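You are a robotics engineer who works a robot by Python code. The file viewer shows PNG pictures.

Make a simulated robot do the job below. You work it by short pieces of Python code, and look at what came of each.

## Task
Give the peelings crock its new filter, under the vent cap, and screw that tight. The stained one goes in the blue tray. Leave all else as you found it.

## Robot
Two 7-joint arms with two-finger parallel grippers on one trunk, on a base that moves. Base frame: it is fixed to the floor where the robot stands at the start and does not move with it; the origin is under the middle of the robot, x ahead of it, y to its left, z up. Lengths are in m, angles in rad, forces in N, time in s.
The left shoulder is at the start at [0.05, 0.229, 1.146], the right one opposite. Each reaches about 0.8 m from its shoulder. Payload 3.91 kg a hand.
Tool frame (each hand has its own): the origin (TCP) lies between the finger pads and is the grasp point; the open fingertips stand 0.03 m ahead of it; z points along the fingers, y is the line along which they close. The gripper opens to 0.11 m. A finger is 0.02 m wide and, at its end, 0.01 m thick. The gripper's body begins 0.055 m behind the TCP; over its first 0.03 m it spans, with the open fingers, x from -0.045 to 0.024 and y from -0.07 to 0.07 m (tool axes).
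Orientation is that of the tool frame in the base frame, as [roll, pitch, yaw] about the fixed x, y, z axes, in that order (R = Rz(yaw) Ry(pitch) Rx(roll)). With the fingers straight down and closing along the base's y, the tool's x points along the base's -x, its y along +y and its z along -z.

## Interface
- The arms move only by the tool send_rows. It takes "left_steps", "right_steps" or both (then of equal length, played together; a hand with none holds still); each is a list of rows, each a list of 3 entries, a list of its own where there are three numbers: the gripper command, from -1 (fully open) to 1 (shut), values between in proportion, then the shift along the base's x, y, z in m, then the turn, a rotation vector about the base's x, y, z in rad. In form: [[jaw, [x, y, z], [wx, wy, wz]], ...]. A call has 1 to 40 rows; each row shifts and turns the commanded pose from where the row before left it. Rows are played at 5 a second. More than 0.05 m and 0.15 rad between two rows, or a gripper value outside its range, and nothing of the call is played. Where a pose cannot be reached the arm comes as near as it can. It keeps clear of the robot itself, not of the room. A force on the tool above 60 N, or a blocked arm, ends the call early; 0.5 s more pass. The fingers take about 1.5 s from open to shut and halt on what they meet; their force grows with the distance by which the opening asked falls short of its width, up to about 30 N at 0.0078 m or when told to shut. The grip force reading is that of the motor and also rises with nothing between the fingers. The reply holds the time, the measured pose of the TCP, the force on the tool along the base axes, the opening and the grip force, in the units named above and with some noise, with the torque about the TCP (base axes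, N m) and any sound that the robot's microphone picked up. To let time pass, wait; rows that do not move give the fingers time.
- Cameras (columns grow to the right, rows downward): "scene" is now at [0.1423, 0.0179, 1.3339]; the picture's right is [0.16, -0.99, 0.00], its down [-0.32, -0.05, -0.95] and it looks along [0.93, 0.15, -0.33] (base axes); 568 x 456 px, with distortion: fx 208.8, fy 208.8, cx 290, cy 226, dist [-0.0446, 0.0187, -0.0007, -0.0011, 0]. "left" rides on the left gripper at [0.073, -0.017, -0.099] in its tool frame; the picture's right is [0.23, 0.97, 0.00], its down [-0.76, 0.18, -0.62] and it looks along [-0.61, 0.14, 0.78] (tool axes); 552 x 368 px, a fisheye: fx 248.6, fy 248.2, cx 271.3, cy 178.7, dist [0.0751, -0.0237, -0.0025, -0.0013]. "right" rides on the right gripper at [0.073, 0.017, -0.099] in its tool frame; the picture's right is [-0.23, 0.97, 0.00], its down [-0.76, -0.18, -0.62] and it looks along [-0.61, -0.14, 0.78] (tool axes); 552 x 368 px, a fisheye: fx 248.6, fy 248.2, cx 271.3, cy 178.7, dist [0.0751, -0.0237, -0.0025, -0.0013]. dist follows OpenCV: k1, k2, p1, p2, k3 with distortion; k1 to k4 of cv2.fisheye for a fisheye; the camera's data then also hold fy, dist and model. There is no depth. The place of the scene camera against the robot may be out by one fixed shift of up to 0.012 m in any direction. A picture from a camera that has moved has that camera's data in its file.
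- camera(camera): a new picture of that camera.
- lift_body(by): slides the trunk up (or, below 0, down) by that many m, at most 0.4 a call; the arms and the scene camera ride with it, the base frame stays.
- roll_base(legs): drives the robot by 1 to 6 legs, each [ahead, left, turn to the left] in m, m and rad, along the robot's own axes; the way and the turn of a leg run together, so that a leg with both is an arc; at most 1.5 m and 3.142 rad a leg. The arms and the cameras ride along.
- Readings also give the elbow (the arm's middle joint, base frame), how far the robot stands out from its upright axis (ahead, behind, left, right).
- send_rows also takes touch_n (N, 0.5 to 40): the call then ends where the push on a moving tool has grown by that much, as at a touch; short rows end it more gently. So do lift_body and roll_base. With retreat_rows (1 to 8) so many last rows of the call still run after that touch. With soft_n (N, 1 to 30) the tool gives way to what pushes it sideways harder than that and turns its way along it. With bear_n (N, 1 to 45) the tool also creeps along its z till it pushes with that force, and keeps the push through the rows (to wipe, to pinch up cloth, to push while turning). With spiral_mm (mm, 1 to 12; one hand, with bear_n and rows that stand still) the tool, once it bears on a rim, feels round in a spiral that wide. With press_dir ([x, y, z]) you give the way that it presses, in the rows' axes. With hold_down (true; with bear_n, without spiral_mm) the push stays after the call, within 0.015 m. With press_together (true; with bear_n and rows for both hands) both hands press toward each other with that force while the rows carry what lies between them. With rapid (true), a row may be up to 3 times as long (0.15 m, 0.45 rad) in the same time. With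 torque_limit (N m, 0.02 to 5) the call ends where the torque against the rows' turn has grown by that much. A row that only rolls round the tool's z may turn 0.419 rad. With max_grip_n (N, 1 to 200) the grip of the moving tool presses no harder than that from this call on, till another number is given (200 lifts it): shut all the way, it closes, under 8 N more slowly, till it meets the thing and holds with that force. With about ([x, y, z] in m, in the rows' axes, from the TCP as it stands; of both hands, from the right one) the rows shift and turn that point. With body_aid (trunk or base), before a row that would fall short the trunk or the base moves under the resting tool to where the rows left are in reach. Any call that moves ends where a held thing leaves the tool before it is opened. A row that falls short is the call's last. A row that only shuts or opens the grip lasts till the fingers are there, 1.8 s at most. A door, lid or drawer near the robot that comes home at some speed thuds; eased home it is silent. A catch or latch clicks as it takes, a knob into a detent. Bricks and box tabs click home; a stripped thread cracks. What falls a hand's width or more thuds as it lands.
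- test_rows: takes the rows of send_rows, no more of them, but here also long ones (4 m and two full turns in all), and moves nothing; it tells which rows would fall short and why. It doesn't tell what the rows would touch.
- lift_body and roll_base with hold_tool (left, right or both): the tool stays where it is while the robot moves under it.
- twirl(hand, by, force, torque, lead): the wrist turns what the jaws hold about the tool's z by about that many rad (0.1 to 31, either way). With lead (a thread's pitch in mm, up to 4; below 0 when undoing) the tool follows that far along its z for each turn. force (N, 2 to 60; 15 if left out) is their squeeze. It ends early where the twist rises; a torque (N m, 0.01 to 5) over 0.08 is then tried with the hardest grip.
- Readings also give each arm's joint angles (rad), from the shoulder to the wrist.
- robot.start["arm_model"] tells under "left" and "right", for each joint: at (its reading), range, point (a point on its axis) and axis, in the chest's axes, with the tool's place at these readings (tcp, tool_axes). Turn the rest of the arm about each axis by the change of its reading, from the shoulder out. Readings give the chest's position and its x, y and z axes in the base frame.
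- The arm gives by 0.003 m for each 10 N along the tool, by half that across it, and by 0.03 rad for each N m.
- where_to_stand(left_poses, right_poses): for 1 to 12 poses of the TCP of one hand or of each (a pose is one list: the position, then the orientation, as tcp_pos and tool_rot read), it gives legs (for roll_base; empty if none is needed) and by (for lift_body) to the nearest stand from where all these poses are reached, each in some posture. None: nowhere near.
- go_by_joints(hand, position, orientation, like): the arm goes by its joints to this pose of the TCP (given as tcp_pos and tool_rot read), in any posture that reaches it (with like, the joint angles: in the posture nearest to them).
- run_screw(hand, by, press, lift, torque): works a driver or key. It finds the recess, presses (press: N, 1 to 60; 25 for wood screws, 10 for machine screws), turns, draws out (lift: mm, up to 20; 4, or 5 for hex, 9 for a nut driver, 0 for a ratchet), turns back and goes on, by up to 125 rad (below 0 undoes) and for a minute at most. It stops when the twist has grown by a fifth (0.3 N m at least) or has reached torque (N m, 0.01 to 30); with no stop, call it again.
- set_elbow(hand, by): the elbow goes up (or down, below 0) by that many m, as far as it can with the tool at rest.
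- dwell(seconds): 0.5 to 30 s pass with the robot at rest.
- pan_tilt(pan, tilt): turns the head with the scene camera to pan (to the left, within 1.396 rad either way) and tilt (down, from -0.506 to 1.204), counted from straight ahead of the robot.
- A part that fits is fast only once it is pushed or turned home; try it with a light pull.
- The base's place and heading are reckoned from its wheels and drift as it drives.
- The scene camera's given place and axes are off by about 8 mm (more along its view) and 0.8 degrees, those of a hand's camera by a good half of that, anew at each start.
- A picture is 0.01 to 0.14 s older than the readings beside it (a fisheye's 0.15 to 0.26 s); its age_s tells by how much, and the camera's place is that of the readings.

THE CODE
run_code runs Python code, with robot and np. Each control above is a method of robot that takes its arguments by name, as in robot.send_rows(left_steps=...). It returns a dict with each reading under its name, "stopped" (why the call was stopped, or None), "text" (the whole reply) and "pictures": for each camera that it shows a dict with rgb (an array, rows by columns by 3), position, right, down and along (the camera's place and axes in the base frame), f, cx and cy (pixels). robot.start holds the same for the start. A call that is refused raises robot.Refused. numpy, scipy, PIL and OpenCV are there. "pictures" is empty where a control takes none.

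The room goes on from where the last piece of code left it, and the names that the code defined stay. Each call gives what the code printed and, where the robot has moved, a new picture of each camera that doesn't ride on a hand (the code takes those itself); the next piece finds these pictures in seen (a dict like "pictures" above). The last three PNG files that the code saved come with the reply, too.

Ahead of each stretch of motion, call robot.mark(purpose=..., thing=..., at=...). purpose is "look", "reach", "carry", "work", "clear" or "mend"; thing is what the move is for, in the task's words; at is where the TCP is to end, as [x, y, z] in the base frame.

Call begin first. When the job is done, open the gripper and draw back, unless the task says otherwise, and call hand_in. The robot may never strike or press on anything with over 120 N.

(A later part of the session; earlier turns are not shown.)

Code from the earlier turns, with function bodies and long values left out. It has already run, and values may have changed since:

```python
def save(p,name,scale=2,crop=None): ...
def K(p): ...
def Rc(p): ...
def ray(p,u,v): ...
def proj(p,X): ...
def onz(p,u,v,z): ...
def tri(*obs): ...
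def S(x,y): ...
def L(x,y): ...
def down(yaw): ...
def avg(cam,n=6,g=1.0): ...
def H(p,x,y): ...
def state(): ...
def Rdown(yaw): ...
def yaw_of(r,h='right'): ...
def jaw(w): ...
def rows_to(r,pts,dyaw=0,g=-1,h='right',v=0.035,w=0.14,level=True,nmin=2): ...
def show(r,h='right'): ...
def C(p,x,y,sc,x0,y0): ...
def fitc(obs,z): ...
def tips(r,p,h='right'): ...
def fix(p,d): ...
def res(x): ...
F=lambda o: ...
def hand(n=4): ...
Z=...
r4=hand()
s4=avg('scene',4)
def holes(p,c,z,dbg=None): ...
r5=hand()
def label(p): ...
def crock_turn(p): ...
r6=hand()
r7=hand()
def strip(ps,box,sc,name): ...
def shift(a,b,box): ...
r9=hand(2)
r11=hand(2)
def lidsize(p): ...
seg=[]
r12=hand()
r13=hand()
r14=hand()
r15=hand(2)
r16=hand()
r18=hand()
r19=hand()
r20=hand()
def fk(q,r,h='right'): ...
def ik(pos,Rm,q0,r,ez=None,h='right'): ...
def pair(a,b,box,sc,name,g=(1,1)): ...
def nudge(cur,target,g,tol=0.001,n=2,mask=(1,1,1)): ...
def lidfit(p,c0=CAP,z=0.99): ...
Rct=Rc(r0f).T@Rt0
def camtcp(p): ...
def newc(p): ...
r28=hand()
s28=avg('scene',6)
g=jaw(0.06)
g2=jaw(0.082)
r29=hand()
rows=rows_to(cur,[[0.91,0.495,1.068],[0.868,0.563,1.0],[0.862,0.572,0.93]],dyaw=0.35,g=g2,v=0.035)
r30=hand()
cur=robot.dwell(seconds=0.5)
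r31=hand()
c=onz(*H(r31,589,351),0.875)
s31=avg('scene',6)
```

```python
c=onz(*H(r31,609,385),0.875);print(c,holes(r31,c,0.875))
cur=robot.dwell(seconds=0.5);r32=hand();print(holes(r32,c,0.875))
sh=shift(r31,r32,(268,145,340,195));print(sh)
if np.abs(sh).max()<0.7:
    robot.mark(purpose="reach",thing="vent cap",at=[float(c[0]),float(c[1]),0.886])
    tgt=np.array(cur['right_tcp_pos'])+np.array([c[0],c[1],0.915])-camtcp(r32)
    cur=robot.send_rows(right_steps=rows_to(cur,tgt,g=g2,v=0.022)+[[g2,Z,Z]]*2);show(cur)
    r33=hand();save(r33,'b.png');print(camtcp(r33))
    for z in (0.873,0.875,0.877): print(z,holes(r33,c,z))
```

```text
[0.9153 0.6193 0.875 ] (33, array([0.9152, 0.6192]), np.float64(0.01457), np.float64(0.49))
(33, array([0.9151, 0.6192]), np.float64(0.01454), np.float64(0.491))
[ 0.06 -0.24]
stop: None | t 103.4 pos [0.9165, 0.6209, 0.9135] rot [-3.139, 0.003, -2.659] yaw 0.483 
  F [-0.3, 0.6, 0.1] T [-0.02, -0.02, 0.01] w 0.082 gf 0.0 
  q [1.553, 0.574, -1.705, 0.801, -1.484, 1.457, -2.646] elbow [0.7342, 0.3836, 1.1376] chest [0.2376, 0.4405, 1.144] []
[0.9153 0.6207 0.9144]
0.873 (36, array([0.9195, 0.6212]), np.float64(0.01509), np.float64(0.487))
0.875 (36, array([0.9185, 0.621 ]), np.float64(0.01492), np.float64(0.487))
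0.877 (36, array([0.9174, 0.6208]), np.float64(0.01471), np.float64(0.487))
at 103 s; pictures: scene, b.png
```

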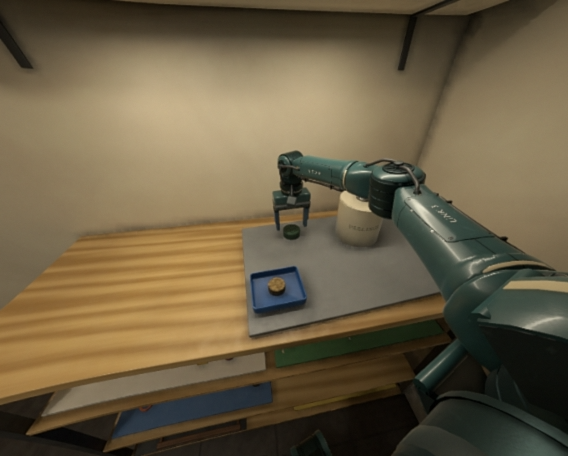

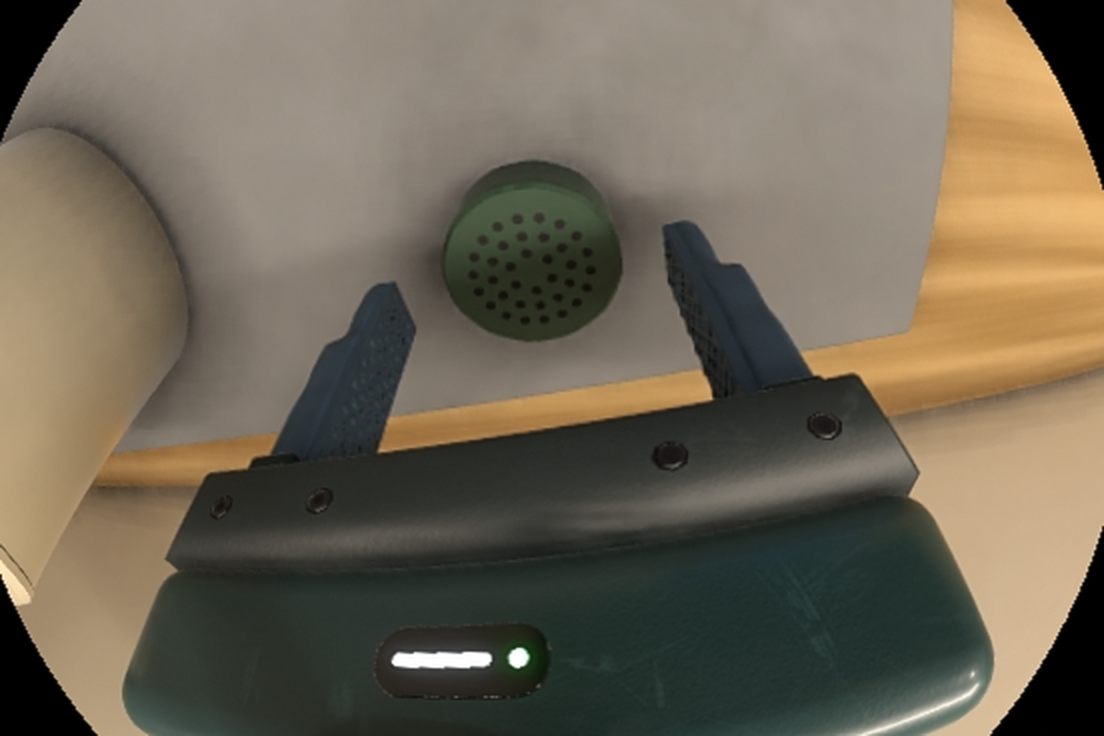

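```python
g=jaw(0.074)
cur=robot.send_rows(right_steps=[[g,[0,0,-0.0072],[0,0,0.0135]]]*4+[[g,Z,Z]]*2);show(cur)
r34=hand(2);hh=holes(r34,c,0.875);print(hh,camtcp(r34))
if np.linalg.norm(hh[1]-camtcp(r34)[:2]-[0.0028,0.0008])<0.003:
    cur=robot.send_rows(right_steps=[[1,Z,Z]]*3,max_grip_n=200);show(cur)
r34=hand();pair(r18,r34,(205,85,330,205),4,'a.png');print(holes(r34,c,0.875),camtcp(r34))
```

```text
stop: None | t 104.7 pos [0.9146, 0.6207, 0.8867] rot [-3.139, 0.0, -2.598] yaw 0.544 
  F [0.1, 0.3, 1.0] T [-0.01, -0.01, -0.02] w 0.074 gf 0.0 
  q [1.503, 0.559, -1.705, 0.77, -1.491, 1.412, -2.717] elbow [0.7324, 0.3879, 1.1249] chest [0.2376, 0.4404, 1.144] []
(36, array([0.9168, 0.6204]), np.float64(0.01497), np.float64(0.484)) [0.9146 0.6205 0.8867]
stop: None | t 105.9 pos [0.9145, 0.6207, 0.8868] rot [-3.139, 0.0, -2.598] yaw 0.544 
  F [-0.6, -0.7, 0.7] T [0.02, -0.02, 0.02] w 0.0586 gf 29.9 
  q [1.503, 0.559, -1.705, 0.771, -1.491, 1.412, -2.717] elbow [0.7324, 0.3879, 1.1249] chest [0.2376, 0.4404, 1.144] []
(36, array([0.9167, 0.6209]), np.float64(0.01499), np.float64(0.484)) [0.9146 0.6205 0.8868]
at 106 s; pictures: scene, a.png
```

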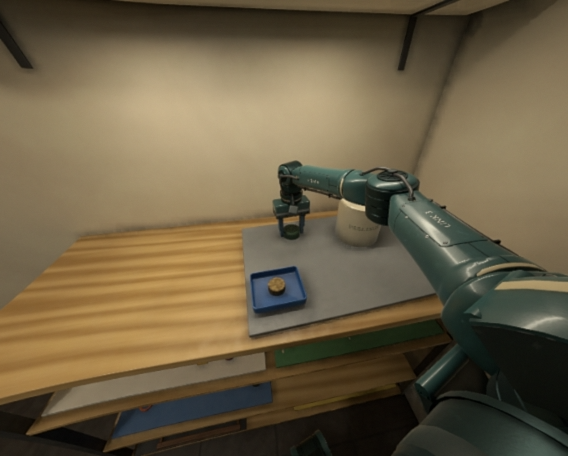

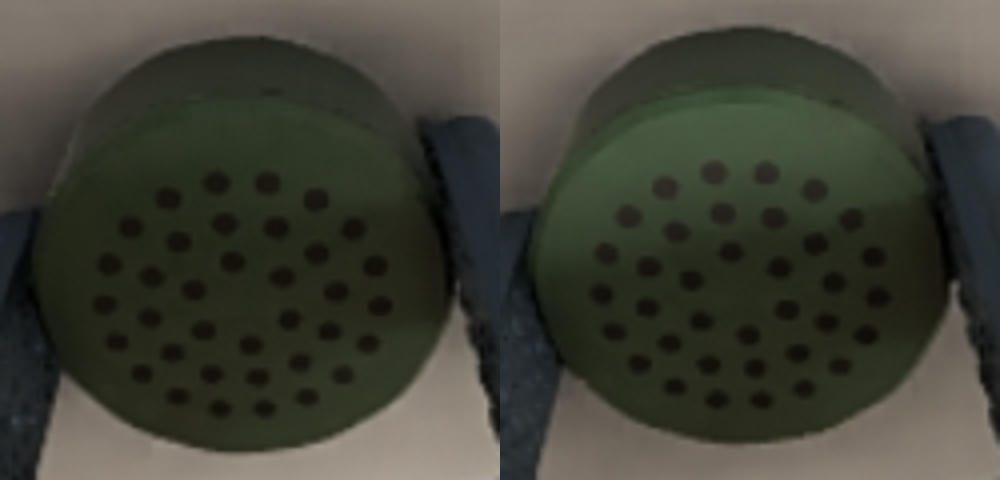

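```python
robot.mark(purpose="carry",thing="vent cap",at=[0.972,0.401,1.036])
rows=rows_to(cur,[[0.916,0.613,0.99],[0.935,0.535,1.07],[0.958,0.45,1.073],[0.9718,0.4008,1.058]],dyaw=-0.2,g=1,v=0.032)
t=robot.test_rows(right_steps=rows+[[1,[0,0,-0.025],Z]]+[[1,Z,[0,0,-1.12]]]*5)['text'];print(t)
def capoff(p):
    tc=camtcp(p);hh=holes(p,tc[:2]+[0.001,0],tc[2]-0.0118);lf=lidfit(p);return lf[:2]-hh[1],tc,lf,hh[0]
print('ref',capoff(r16))
if 'every row' in t:
    cur=robot.send_rows(right_steps=rows+[[1,Z,Z]]*2);show(cur)
    r35=hand();save(r35,'b.png');print(capoff(r35))
    s35=avg('scene',6);save(s35,'c.png',10,(325,160,405,255))
```

```text
every row is in reach
ref (array([-0.0025, -0.0009]), array([0.9722, 0.4015, 1.0355]), array([0.9732, 0.4019, 0.0726]), 36)
stop: None | t 109.5 pos [0.9708, 0.3977, 1.0574] rot [-3.135, 0.0, -2.802] yaw 0.340 
  F [0.8, -1.0, 0.0] T [0.0, 0.01, -0.03] w 0.0586 gf 30.1 
  q [1.866, 1.058, -1.705, 0.979, -1.525, 1.756, -2.808] elbow [0.7275, 0.2322, 1.192] chest [0.2375, 0.4405, 1.1448] []
(array([-0.0002,  0.0024]), array([0.9702, 0.3985, 1.0578]), array([0.9722, 0.4008, 0.0732]), 36)
at 109 s; pictures: scene, b.png, c.png
```

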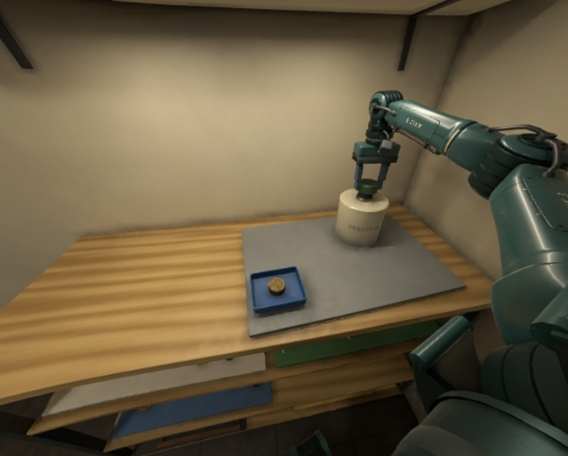

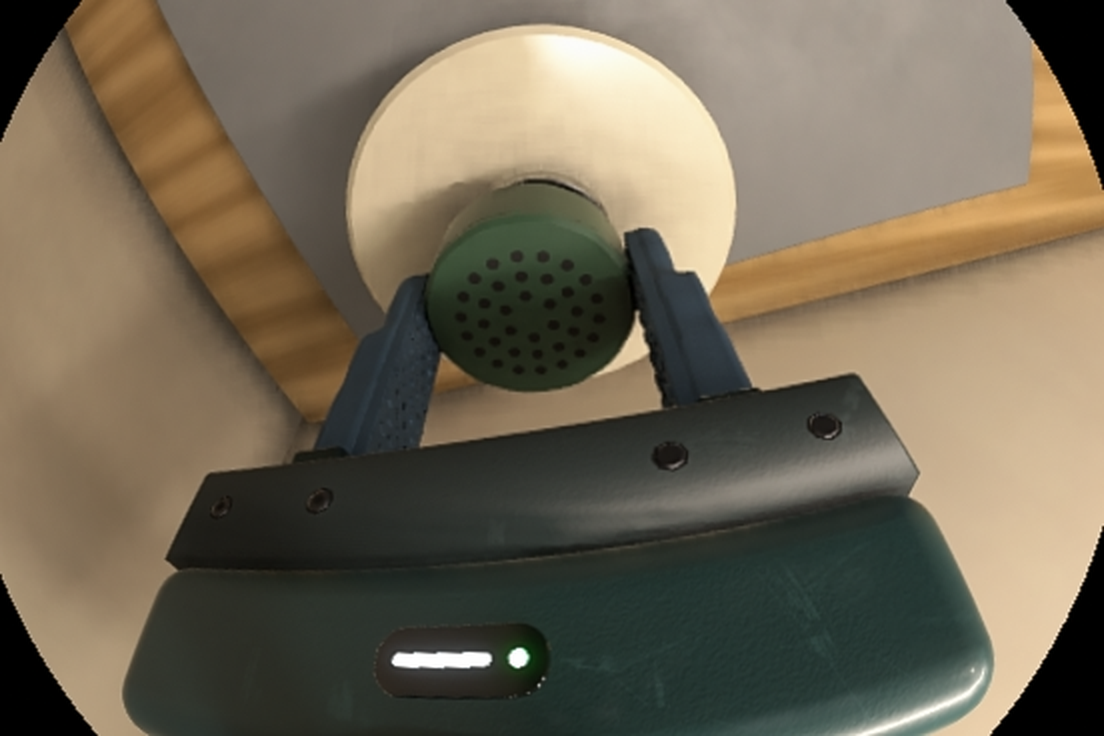

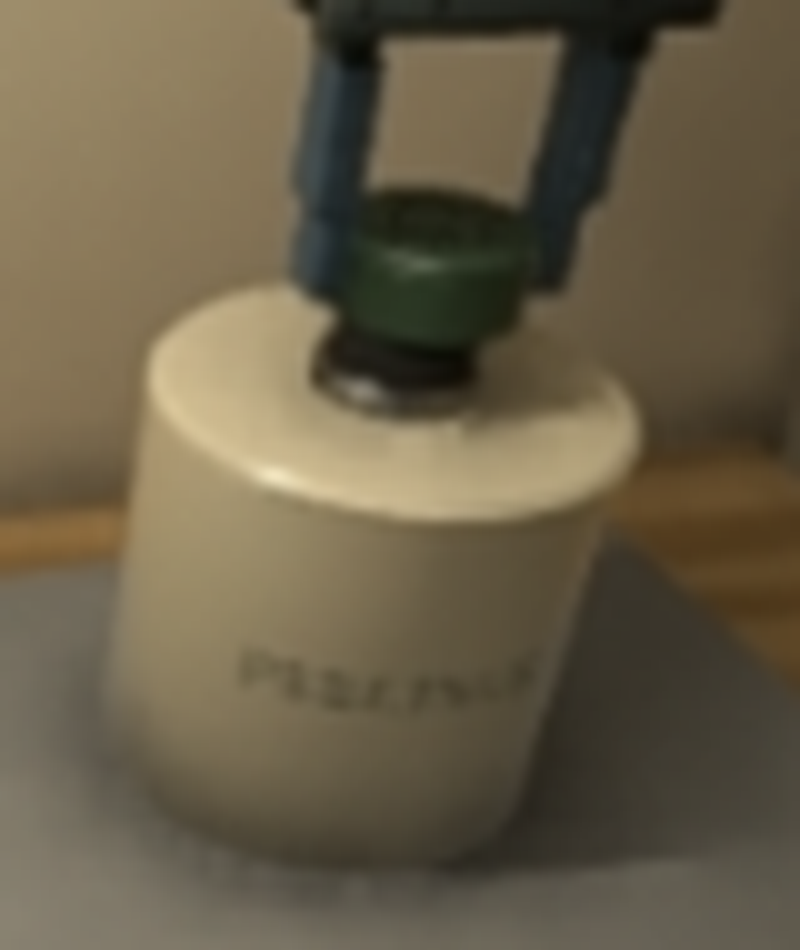

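```python
def rel(p):
    tc=camtcp(p);o=p['position'];hh=holes(p,tc[:2]+[0.001,0],tc[2]-0.011);lf=lidfit(p)
    cp=o+(np.r_[hh[1],tc[2]-0.011]-o)*0.01497/hh[2];ld=o+(np.r_[lf[:2],0.99]-o)*0.0730/lf[2]
    Rt=Rc(p)@Rct;return hh[0],Rt.T@(ld-cp),ld-cp,Rt.T@(cp-tc)
for n,p in dict(r4=r4,r5=r5,r6=r6,r7=r7,r9=r9,r11=r11,r12=r12,r13=r13,r14=r14,r15=r15,a=seg[3],b=seg[4],r16=r16,r35=r35).items(): print(n,*rel(p))
```

```text
r4 36 [0.0007 0.0001 0.0276] [-0.0003 -0.0008 -0.0276] [-0.0024 -0.0007  0.0105]
r5 37 [-0.0007 -0.0007  0.0297] [ 0.0008  0.0007 -0.0297] [-0.0009  0.0002  0.0087]
r6 36 [0.0009 0.0001 0.0301] [-0.0009 -0.0003 -0.0301] [-0.0025 -0.0007  0.0105]
r7 36 [0.0009 0.0002 0.0299] [-0.001  -0.0003 -0.0299] [-0.0025 -0.0007  0.0107]
r9 36 [0.0009 0.0001 0.03  ] [-0.001  -0.0004 -0.03  ] [-0.0026 -0.0007  0.0107]
r11 36 [0.0008 0.0003 0.0301] [-0.0004 -0.0008 -0.0301] [-0.0028 -0.0007  0.0096]
r12 36 [0.0009 0.0003 0.0325] [-0.0011 -0.0003 -0.0325] [-0.0029 -0.0007  0.0097]
r13 36 [0.0009 0.0003 0.0326] [-0.0009 -0.0004 -0.0325] [-0.0028 -0.0007  0.0096]
r14 36 [0.001  0.0004 0.0325] [-0.0012 -0.0005 -0.0325] [-0.0029 -0.0007  0.0099]
r15 36 [0.0007 0.     0.0328] [-0.0003 -0.0009 -0.0328] [-0.003  -0.0006  0.0108]
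a 36 [ 0.0009 -0.0001  0.0336] [ 0.001   0.0001 -0.0336] [-0.0031 -0.0006  0.011 ]
b 36 [ 0.001  -0.      0.0342] [-0.0004  0.0011 -0.0342] [-0.0032 -0.0007  0.011 ]
r16 36 [0.0015 0.0003 0.0351] [-0.0017 -0.0006 -0.0351] [-0.0033 -0.0007  0.0112]
r35 37 [-0.0013  0.0017  0.0574] [ 0.0007  0.0018 -0.0574] [-0.0012  0.0001  0.0099]
at 109 s; pictures: none, as the robot has not moved
```

```python
cur=robot.send_rows(right_steps=[[1,[0.0003,0.0009,-0.003],[0.001,0,0]]]*2+[[1,[0,0,-0.003],Z]]*2+[[1,Z,Z]]*2);show(cur)
r36=hand();print(capoff(r36),rel(r36));save(r36,'b.png')
```

```text
stop: None | t 110.7 pos [0.9738, 0.401, 1.0462] rot [3.137, 0.001, -2.8] yaw 0.342 
  F [0.4, -1.3, -0.2] T [0.0, 0.01, 0.0] w 0.0586 gf 29.9 
  q [1.838, 1.052, -1.703, 0.967, -1.517, 1.726, -2.815] elbow [0.729, 0.233, 1.1856] chest [0.2376, 0.4404, 1.1448] []
(array([-0.0036, -0.    ]), array([0.9742, 0.4008, 1.0453]), array([0.9728, 0.4008, 0.0728]), 36) (36, array([0.0031, 0.001 , 0.0442]), array([-0.0032,  0.    , -0.0442]), array([-0.0019, -0.0007,  0.0115]))
at 111 s; pictures: scene, b.png
```

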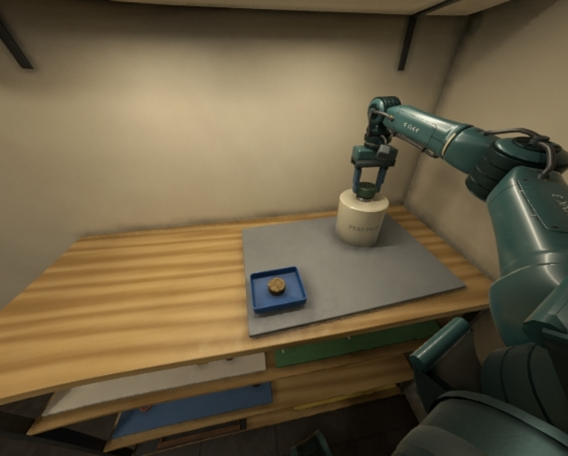

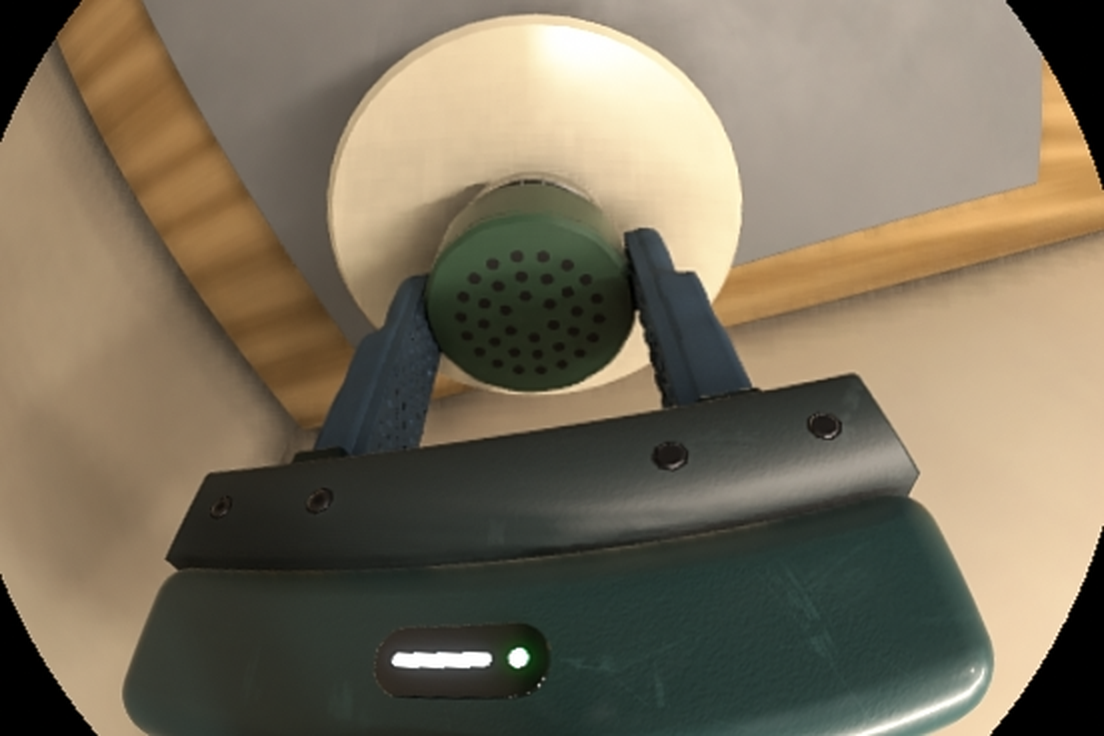

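```python
cur=robot.send_rows(right_steps=[[1,[-0.001,0.0001,-0.002],Z]]+[[1,Z,Z]]*2);show(cur)
r37=hand();rr=rel(r37);print(capoff(r37),rr)
e=rr[2][:2]-[-0.0009,-0.0004];print(e)
if rr[0]==36 and np.linalg.norm(e)<0.001:
    cur=robot.send_rows(right_steps=[[1,[0,0,-0.0015],Z]]*10,touch_n=4);show(cur)
    r37=hand();print(capoff(r37),rel(r37))
save(r37,'b.png')
```

```text
stop: None | t 111.4 pos [0.9714, 0.4016, 1.043] rot [3.137, 0.001, -2.8] yaw 0.342 
  F [-0.3, 1.4, 0.8] T [-0.02, 0.02, -0.01] w 0.0586 gf 30.0 
  q [1.836, 1.061, -1.702, 0.986, -1.515, 1.723, -2.805] elbow [0.7303, 0.2324, 1.1897] chest [0.2376, 0.4404, 1.1448] []
(array([-0.0019, -0.    ]), array([0.9716, 0.4008, 1.0427]), array([0.972 , 0.4008, 0.0724]), 36) (36, array([0.0012, 0.0003, 0.0422]), array([-0.0012,  0.    , -0.0422]), array([-0.002 , -0.0007,  0.0117]))
[-0.0003  0.0004]
stop: stopped in row 8 (right hand): the force on the tool changed by as much as was asked; the commanded pose now lies on the row's line, as far along as the tool got | t 113.5 pos [0.9724, 0.4017, 1.0359] rot [-3.14, 0.001, -2.802] yaw 0.340 
  F [-0.1, 0.5, 0.0] T [-0.03, 0.03, 0.05] w 0.0586 gf 29.8 
  q [1.82, 1.063, -1.703, 0.991, -1.518, 1.709, -2.801] elbow [0.7305, 0.2333, 1.1818] chest [0.2376, 0.4405, 1.1447] []
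(array([-0.0014, -0.0003]), array([0.9714, 0.4015, 1.0361]), array([0.9721, 0.4011, 0.0727]), 36) (37, array([ 0.0003, -0.0006,  0.0367]), array([-0.    , -0.0008, -0.0367]), array([-0.0011,  0.0001,  0.0099]))
at 113 s; pictures: scene, b.png
```

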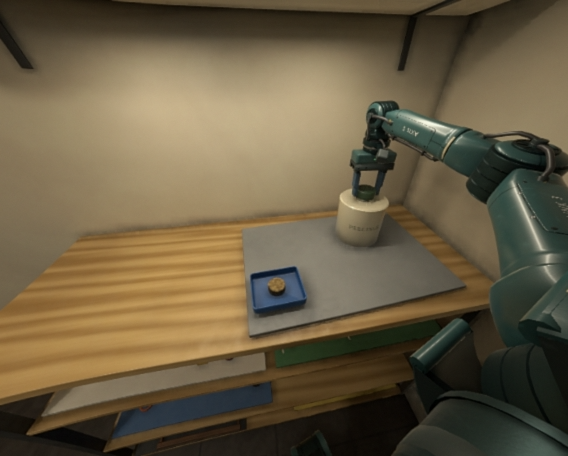

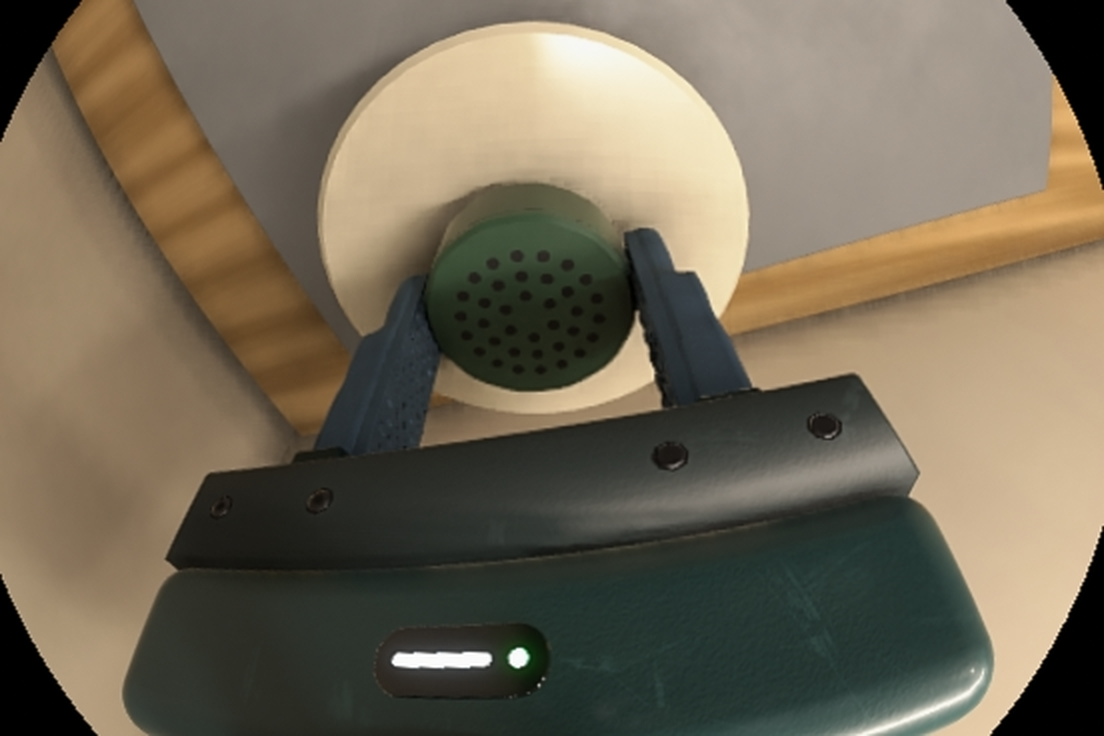

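```python
def rel(p):
    tc=camtcp(p);o=p['position'];Rt=Rc(p)@Rct;c0=(tc+Rt@np.array([-0.0022,-0.0007,0.011]))[:2]
    hh=holes(p,c0,tc[2]-0.011)
    if hh[0]!=36: hh=holes(p,c0-0.001*Rt[:2,0],tc[2]-0.011)
    lf=lidfit(p)
    cp=o+(np.r_[hh[1],tc[2]-0.011]-o)*0.01497/hh[2];ld=o+(np.r_[lf[:2],0.99]-o)*0.0730/lf[2]
    return hh[0],Rt.T@(ld-cp),Rt.T@(cp-tc),(Rt.T@(ld-tc))[2].round(4)
print(rel(r4),rel(r37))
s4old=s4;s4=avg('scene',4)
robot.mark(purpose="work",thing="vent cap",at=[0.972,0.4015,1.029])
tin=0
for k in range(3):
    n=7;da=0.265
    cur=robot.send_rows(right_steps=[[1,[0,0,-0.003*da/(2*np.pi)],[0,0,-da]]]*n,torque_limit=0.5,bear_n=6);show(cur);tin+=n*da
    ct=crock_turn(avg('scene',2));seg.append(hand(3));print(tin,ct,rel(seg[-1]))
    if cur['stopped'] or abs(ct[0])>0.08 or np.linalg.norm(cur['right_force'])>18: break
print(cur['text'][-400:])
save(seg[-1],'b.png');s38=avg('scene',6);save(s38,'c.png',10,(325,160,405,255))
```

```text
(36, array([0.0007, 0.0001, 0.0276]), array([-0.0024, -0.0007,  0.0105]), np.float64(0.0381)) (36, array([0.0011, 0.0002, 0.0351]), array([-0.0018, -0.0007,  0.0115]), np.float64(0.0466))
stop: None | t 115.3 pos [0.9723, 0.4024, 1.0351] rot [-3.138, 0.002, 1.625] yaw -1.517 
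  F [-0.4, 0.0, 6.5] T [-0.08, 0.03, 0.04] w 0.0586 gf 30.5 
  q [1.791, 1.061, -1.656, 0.983, -1.541, 1.723, -0.949] elbow [0.7312, 0.231, 1.1794] chest [0.237, 0.4409, 1.1451] []
1.855 (np.float64(0.0), np.float64(0.97)) (36, array([0.0011, 0.0002, 0.0343]), array([-0.0018, -0.0007,  0.0115]), np.float64(0.0457))
stop: None | t 117.2 pos [0.9729, 0.4012, 1.0354] rot [-3.137, 0.001, -0.225] yaw 2.917 
  F [1.2, 0.1, 5.8] T [-0.04, 0.09, 0.02] w 0.0586 gf 29.7 
  q [1.761, 1.065, -1.604, 0.986, -1.564, 1.731, 0.902] elbow [0.7292, 0.2292, 1.1745] chest [0.2371, 0.4407, 1.1451] []
3.71 (np.float64(0.0), np.float64(0.99)) (36, array([ 0.0009, -0.    ,  0.0336]), array([-0.0017, -0.0007,  0.0114]), np.float64(0.045))
stop: None | t 119.2 pos [0.9726, 0.4015, 1.0328] rot [-3.137, 0.003, -2.083] yaw 1.059 
  F [1.2, -0.7, 4.8] T [-0.03, 0.07, 0.0] w 0.0586 gf 30.3 
  q [1.73, 1.07, -1.55, 0.997, -1.595, 1.742, 2.766] elbow [0.7312, 0.2283, 1.1691] chest [0.2372, 0.4407, 1.1451] []
5.5649999999999995 (np.float64(0.0), np.float64(0.98)) (36, array([0.001 , 0.0002, 0.0324]), array([-0.0017, -0.0007,  0.0114]), np.float64(0.0438))
 2.766]
right_elbow: [0.7312, 0.2283, 1.1691]
right joints allow a turn about the tool's z of: [0.175, -5.76]
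trunk travel left (down, up): [-0.365, 0.138]
robot x, y, heading: [0.2386, 0.4408, 0.761]
stands out: [0.555, 0.295, 0.527, 0.594]
chest position: [0.2372, 0.4407, 1.1451]
chest axes: [[0.727, 0.6866, 0.0004], [-0.6866, 0.727, -0.0003], [-0.0005, 0.0, 1.0]]
head pan, tilt: [-0.501, 0.618]
at 119 s; pictures: scene, b.png, c.png
```

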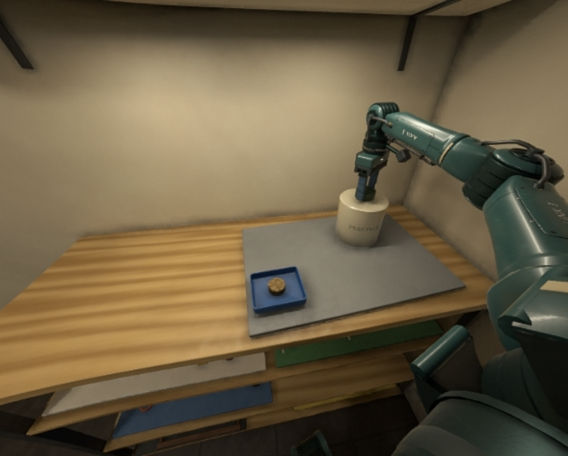

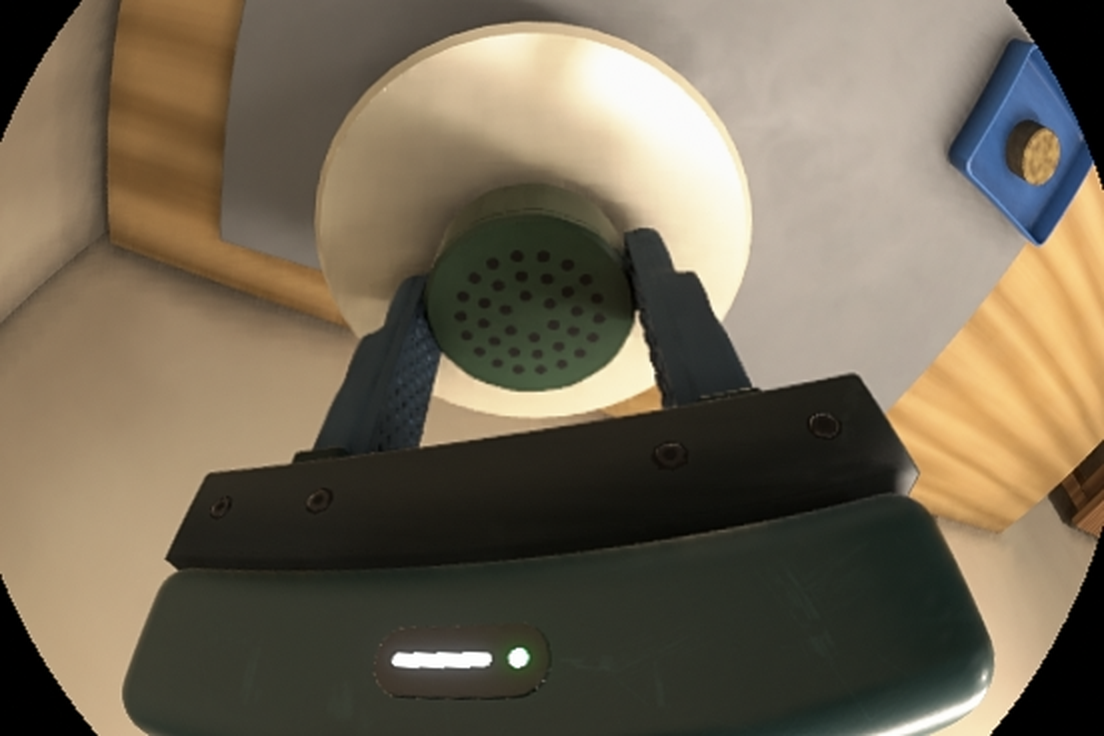

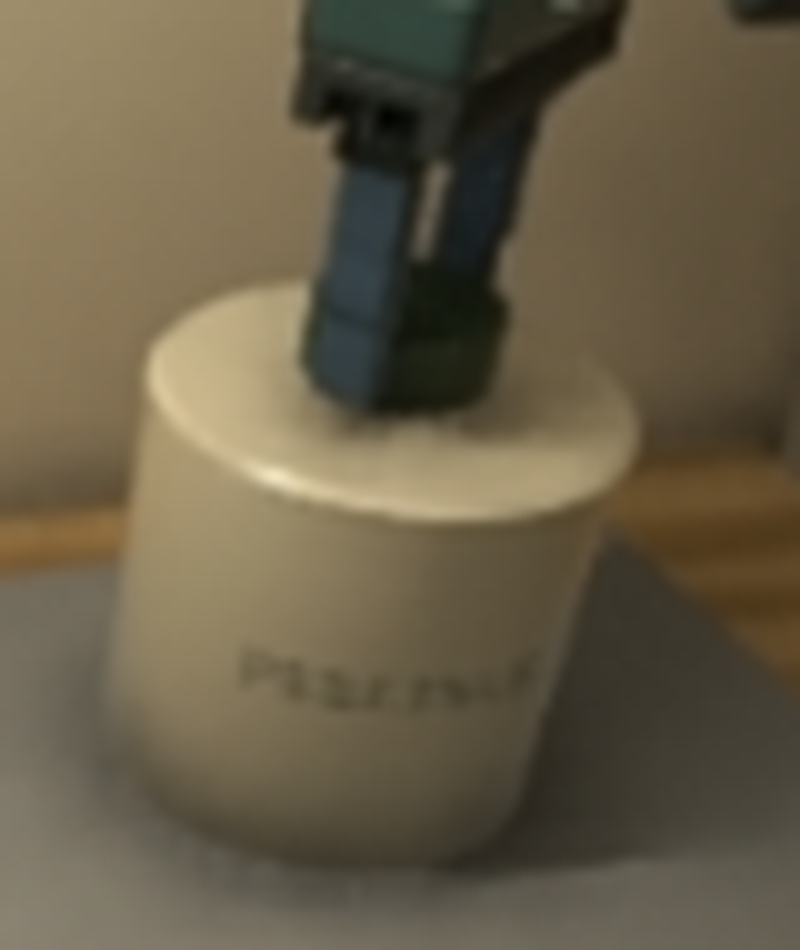

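```python
g=jaw(0.072)
def regrip(n=14):
    r=robot.send_rows(right_steps=[[1,[0,0,0.001],Z],[g,Z,Z]]+[[g,Z,[0,0,0.3927]]]*n+[[g,Z,Z]]+[[1,Z,Z]]*2);show(r);return r
cur=regrip();seg.append(hand(3));print(rel(seg[-1]))
for k in range(2):
    n=10;da=0.275
    cur=robot.send_rows(right_steps=[[1,[0,0,-0.003*da/(2*np.pi)],[0,0,-da]]]*n,torque_limit=0.5,bear_n=6);show(cur);tin+=n*da
    ct=crock_turn(avg('scene',2));seg.append(hand(3));print(tin,ct,rel(seg[-1]))
    if cur['stopped'] or abs(ct[0])>0.08 or np.linalg.norm(cur['right_force'])>18: break
save(seg[-1],'b.png')
```

```text
stop: None | t 123.9 pos [0.9724, 0.4009, 1.0325] rot [3.14, 0.004, -2.864] yaw 0.278 
  F [-0.8, 0.1, 0.2] T [-0.03, 0.0, 0.01] w 0.058 gf 30.2 
  q [1.721, 1.075, -1.539, 1.005, -1.599, 1.744, -2.731] elbow [0.7331, 0.229, 1.1715] chest [0.2383, 0.4403, 1.1457] []
(36, array([0.0012, 0.0001, 0.0326]), array([-0.0026, -0.0007,  0.0106]), np.float64(0.0431))
stop: None | t 126.4 pos [0.972, 0.4025, 1.0317] rot [-3.14, -0.002, 0.666] yaw -2.476 
  F [2.4, 1.4, 4.6] T [-0.04, -0.26, 0.05] w 0.058 gf 29.9 
  q [1.665, 1.066, -1.447, 0.993, -1.646, 1.768, 0.012] elbow [0.7318, 0.2328, 1.1657] chest [0.238, 0.4404, 1.1457] []
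8.315 (np.float64(0.0), np.float64(0.95)) (38, array([-0.001 ,  0.0006,  0.0342]), array([-0.0006, -0.0013,  0.0076]), np.float64(0.0417))
stop: None | t 128.9 pos [0.9731, 0.4021, 1.0309] rot [3.139, 0.003, -2.087] yaw 1.055 
  F [-2.0, -0.2, 4.5] T [-0.02, 0.05, 0.02] w 0.058 gf 30.0 
  q [1.602, 1.066, -1.34, 1.0, -1.696, 1.794, 2.766] elbow [0.7337, 0.2285, 1.1533] chest [0.2368, 0.4401, 1.1452] []
11.065 (np.float64(0.0), np.float64(0.95)) (36, array([0.001 , 0.    , 0.0299]), array([-0.0025, -0.0007,  0.0106]), np.float64(0.0405))
at 129 s; pictures: scene, b.png
```

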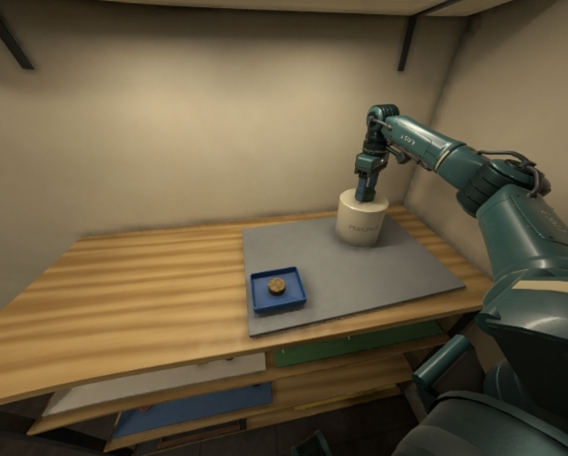

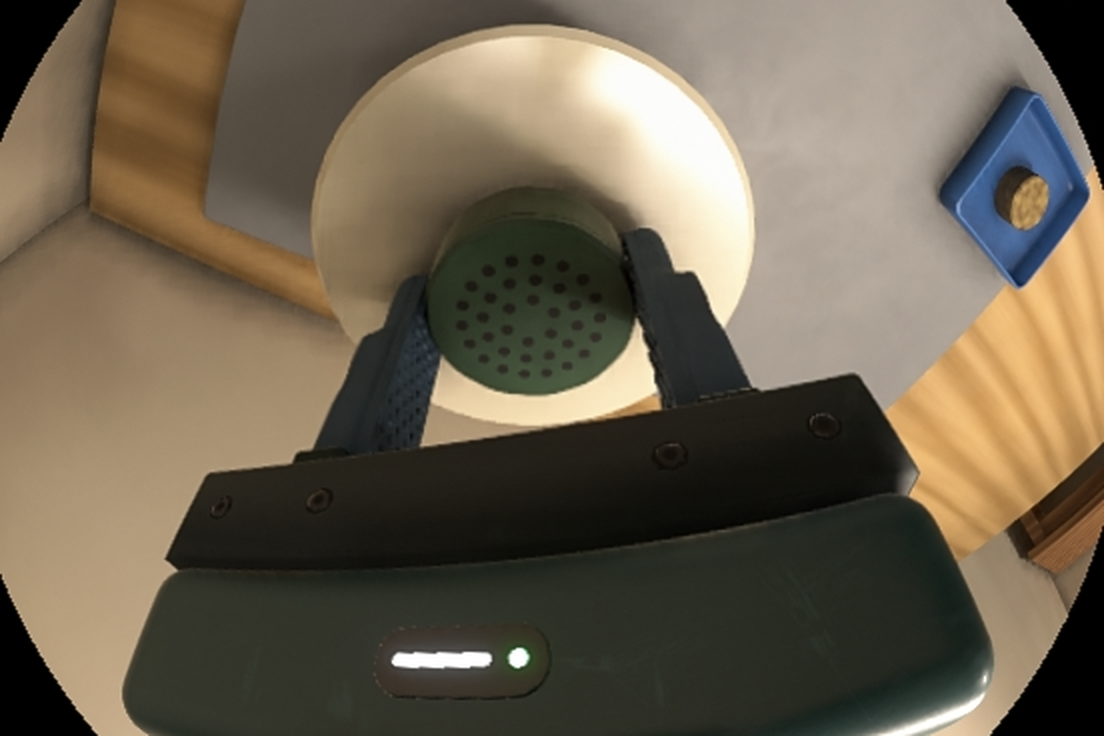

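```python
cur=regrip();seg.append(hand(3));print(rel(seg[-1]))
n=14;da=0.275
cur=robot.send_rows(right_steps=[[1,[0,0,-0.003*da/(2*np.pi)],[0,0,-da]]]*n,torque_limit=0.3,bear_n=10);show(cur);tin+=n*da
ct=crock_turn(avg('scene',2));seg.append(hand(3));print(tin,ct,rel(seg[-1]))
save(seg[-1],'b.png')
```

```text
stop: None | t 133.8 pos [0.9732, 0.402, 1.0284] rot [3.14, 0.004, -2.867] yaw 0.275 
  F [-1.0, 3.1, 0.2] T [0.02, -0.01, 0.0] w 0.0584 gf 30.0 
  q [1.632, 1.077, -1.401, 1.012, -1.665, 1.77, -2.73] elbow [0.7328, 0.2296, 1.1582] chest [0.2368, 0.4408, 1.1443] []
(36, array([0.0012, 0.0001, 0.0299]), array([-0.0024, -0.0006,  0.0079]), np.float64(0.0377))
stop: None | t 137.1 pos [0.9725, 0.4005, 1.025] rot [3.141, -0.001, -0.439] yaw 2.703 
  F [4.0, 0.5, 9.6] T [-0.26, 0.21, 0.04] w 0.0584 gf 30.1 
  q [1.545, 1.058, -1.248, 0.998, -1.749, 1.815, 1.112] elbow [0.7318, 0.2356, 1.1468] chest [0.2364, 0.4406, 1.1444] []
14.915 (np.float64(0.0), np.float64(0.98)) (38, array([-0.0019,  0.0002,  0.0313]), array([ 0.0005, -0.0009,  0.0049]), np.float64(0.0361))
at 137 s; pictures: scene, b.png
```

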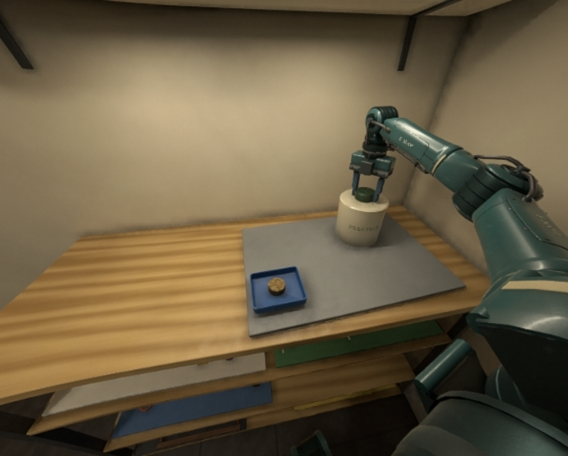

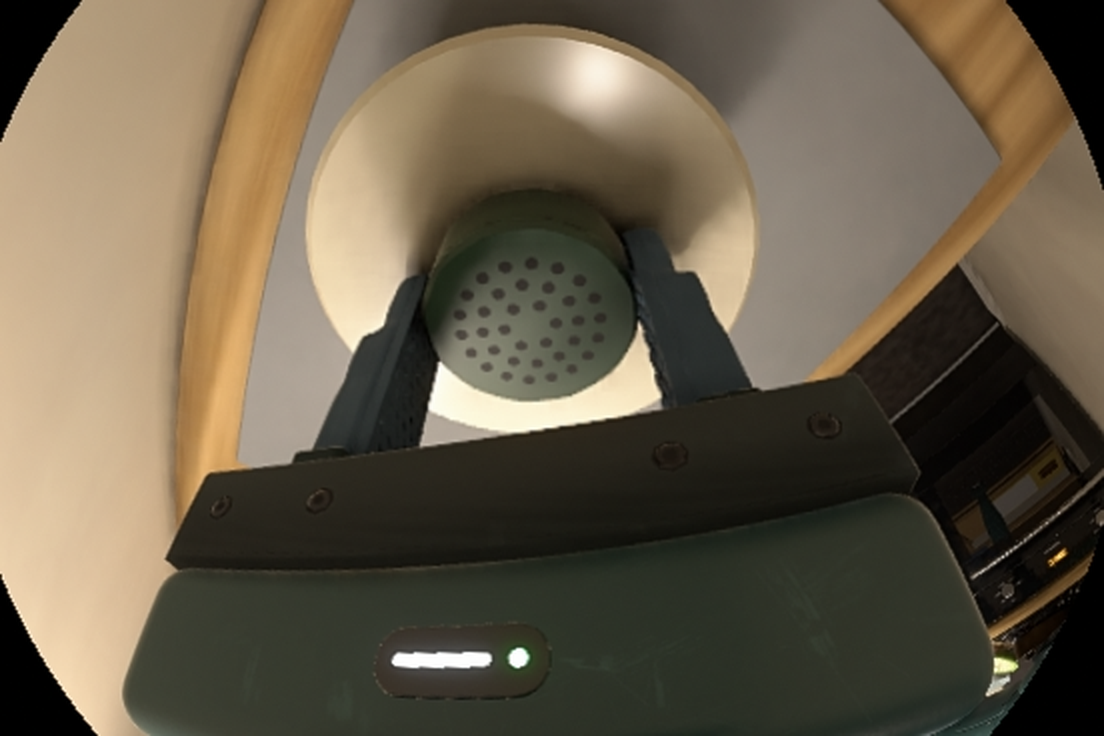

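```python
y0=yaw_of(cur)
cur=robot.send_rows(right_steps=[[1,[0.00004,0,-0.00003],[0,0,-0.07]]]*14,torque_limit=0.5,bear_n=16);show(cur)
d=(y0-yaw_of(cur))%(2*np.pi);tin+=d
ct=crock_turn(avg('scene',2));seg.append(hand(3));print(d,tin,ct,rel(seg[-1]))
print(cur['text'][-300:]);save(seg[-1],'b.png')
```

```text
stop: None | t 140.3 pos [0.9705, 0.402, 1.0248] rot [-3.137, 0.004, -1.407] yaw 1.735 
  F [1.1, -0.7, 15.9] T [-0.07, -0.09, 0.32] w 0.0584 gf 29.7 
  q [1.513, 1.058, -1.199, 1.004, -1.768, 1.82, 2.079] elbow [0.7359, 0.2342, 1.1402] chest [0.2354, 0.4402, 1.1449] []
0.968 15.883 (np.float64(0.0), np.float64(0.95)) (36, array([0.0009, 0.0002, 0.0278]), array([-0.0022, -0.0007,  0.0076]), np.float64(0.0353))
, -5.061]
trunk travel left (down, up): [-0.365, 0.138]
robot x, y, heading: [0.2385, 0.4408, 0.761]
stands out: [0.567, 0.295, 0.528, 0.608]
chest position: [0.2354, 0.4402, 1.1449]
chest axes: [[0.727, 0.6866, 0.0013], [-0.6866, 0.727, -0.0013], [-0.0018, 0.0, 1.0]]
head pan, tilt: [-0.501, 0.618]
at 140 s; pictures: scene, b.png
```

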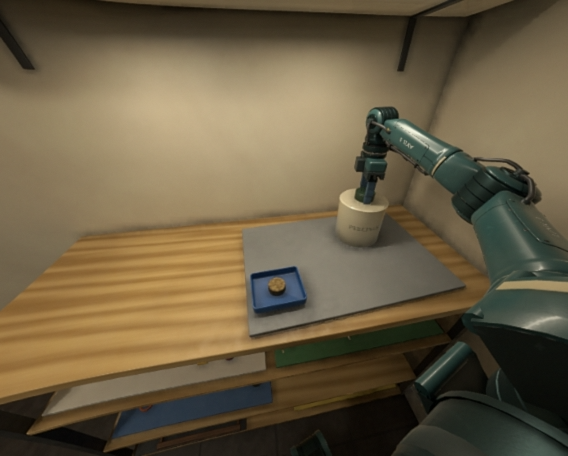

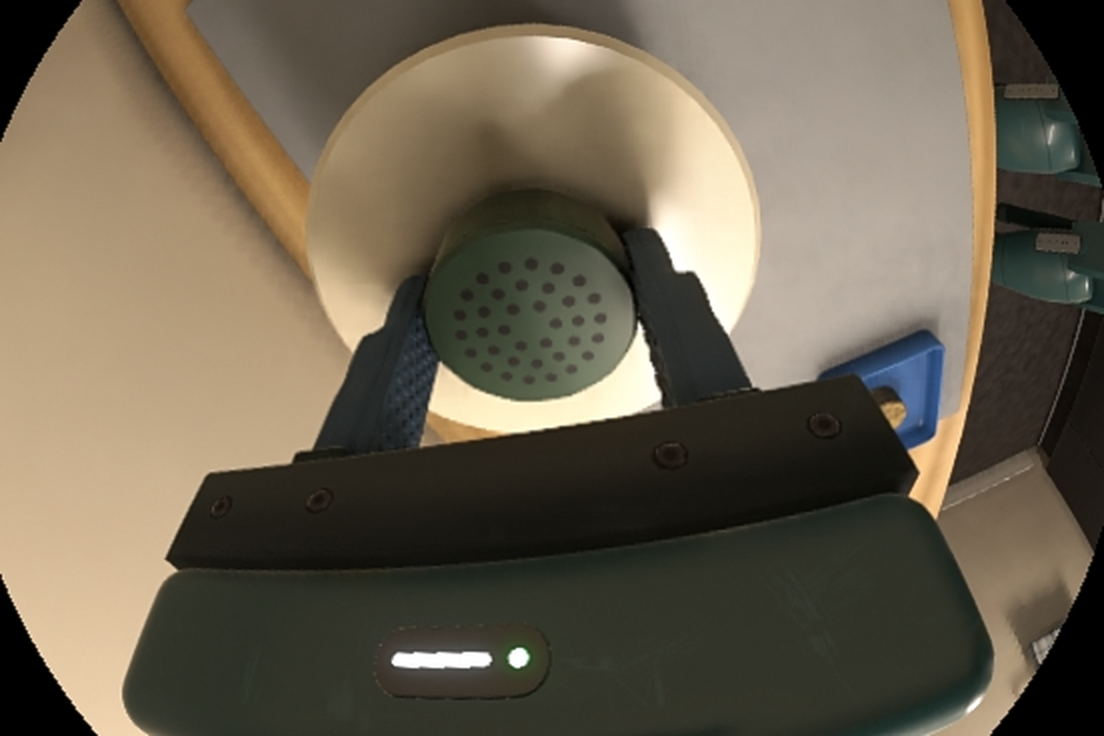

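```python
def twist(n,da,bear,lim):
    global cur,tin
    y0=yaw_of(cur)
    cur=robot.send_rows(right_steps=[[1,Z,[0,0,-da]]]*n,torque_limit=lim,bear_n=bear);show(cur)
    d=(y0-yaw_of(cur)+np.pi)%(2*np.pi)-np.pi;tin+=d
    ct=crock_turn(avg('scene',2));seg.append(hand(3));print(d,tin,ct,rel(seg[-1]))
twist(3,0.03,16,0.5)
pair(seg[-2],seg[-1],(205,85,330,205),4,'a.png')
```

```text
stop: None | t 141.3 pos [0.9701, 0.4019, 1.0247] rot [-3.138, 0.008, -1.495] yaw 1.647 
  F [-2.0, 0.0, 15.2] T [0.08, -0.07, 0.39] w 0.0584 gf 30.2 
  q [1.51, 1.058, -1.196, 1.004, -1.768, 1.82, 2.166] elbow [0.7296, 0.2319, 1.1407] chest [0.2351, 0.4402, 1.145] []
0.08800000000000008 15.971 (np.float64(0.0), np.float64(0.95)) (36, array([0.0014, 0.0002, 0.0277]), array([-0.0025, -0.0007,  0.0077]), np.float64(0.0354))
at 141 s; pictures: scene, a.png
```

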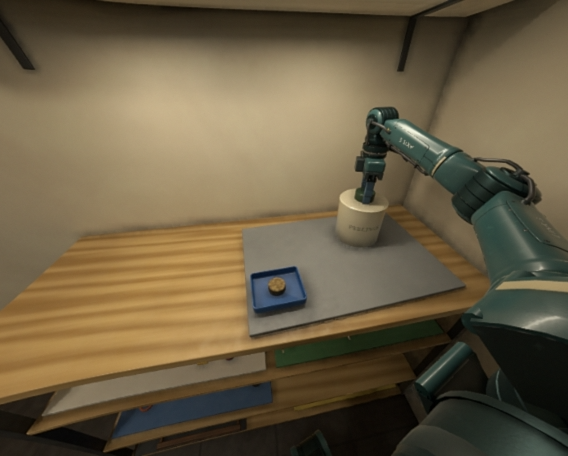

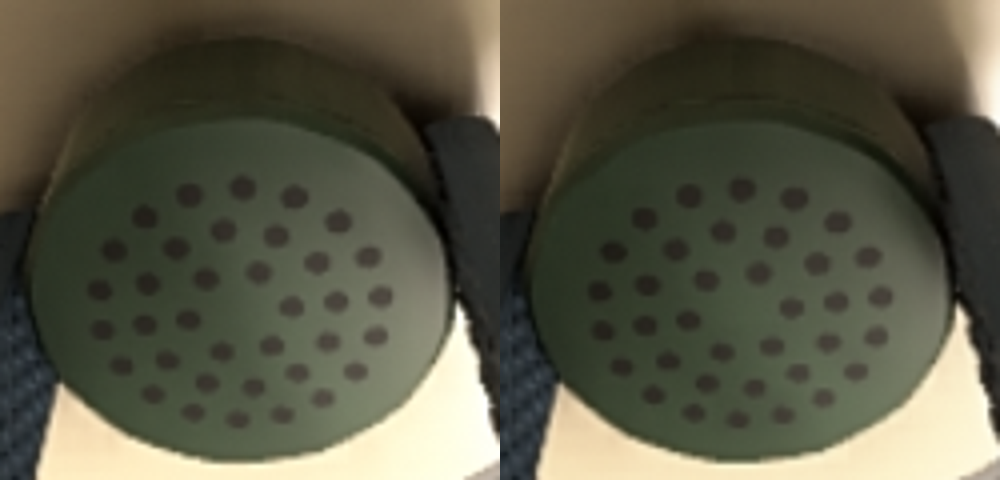

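```python
def meanT(n=3):
    rs=[robot.dwell(seconds=0.5) for i in range(n)];print('Tz',[r['right_ft_torque'][2] for r in rs],'Fz',[r['right_force'][2] for r in rs])
meanT(2)
y0=yaw_of(cur)
cur=robot.send_rows(right_steps=[[1,Z,Z]]*2+[[1,Z,[0,0,-0.03]]]*4,torque_limit=0.45,bear_n=28);show(cur);tin+=y0-yaw_of(cur)
meanT(2)
seg.append(hand(3));print(tin,rel(seg[-1]),crock_turn(avg('scene',2)))
pair(seg[-2],seg[-1],(205,85,330,205),4,'a.png')
```

```text
Tz [0.32, 0.34] Fz [15.7, 15.6]
stop: None | t 144.5 pos [0.9717, 0.4018, 1.0234] rot [-3.135, 0.01, -1.602] yaw 1.540 
  F [1.6, -1.0, 27.6] T [-0.05, 0.18, 0.76] w 0.0584 gf 30.2 
  q [1.501, 1.061, -1.187, 1.011, -1.768, 1.815, 2.276] elbow [0.7347, 0.2331, 1.1395] chest [0.2348, 0.4406, 1.146] []
Tz [0.67, 0.67] Fz [26.5, 27.5]
16.078 (37, array([-0.0003, -0.0006,  0.0294]), array([-0.0008,  0.0002,  0.005 ]), np.float64(0.0344)) (np.float64(0.0), np.float64(0.91))
at 146 s; pictures: scene, a.png
```

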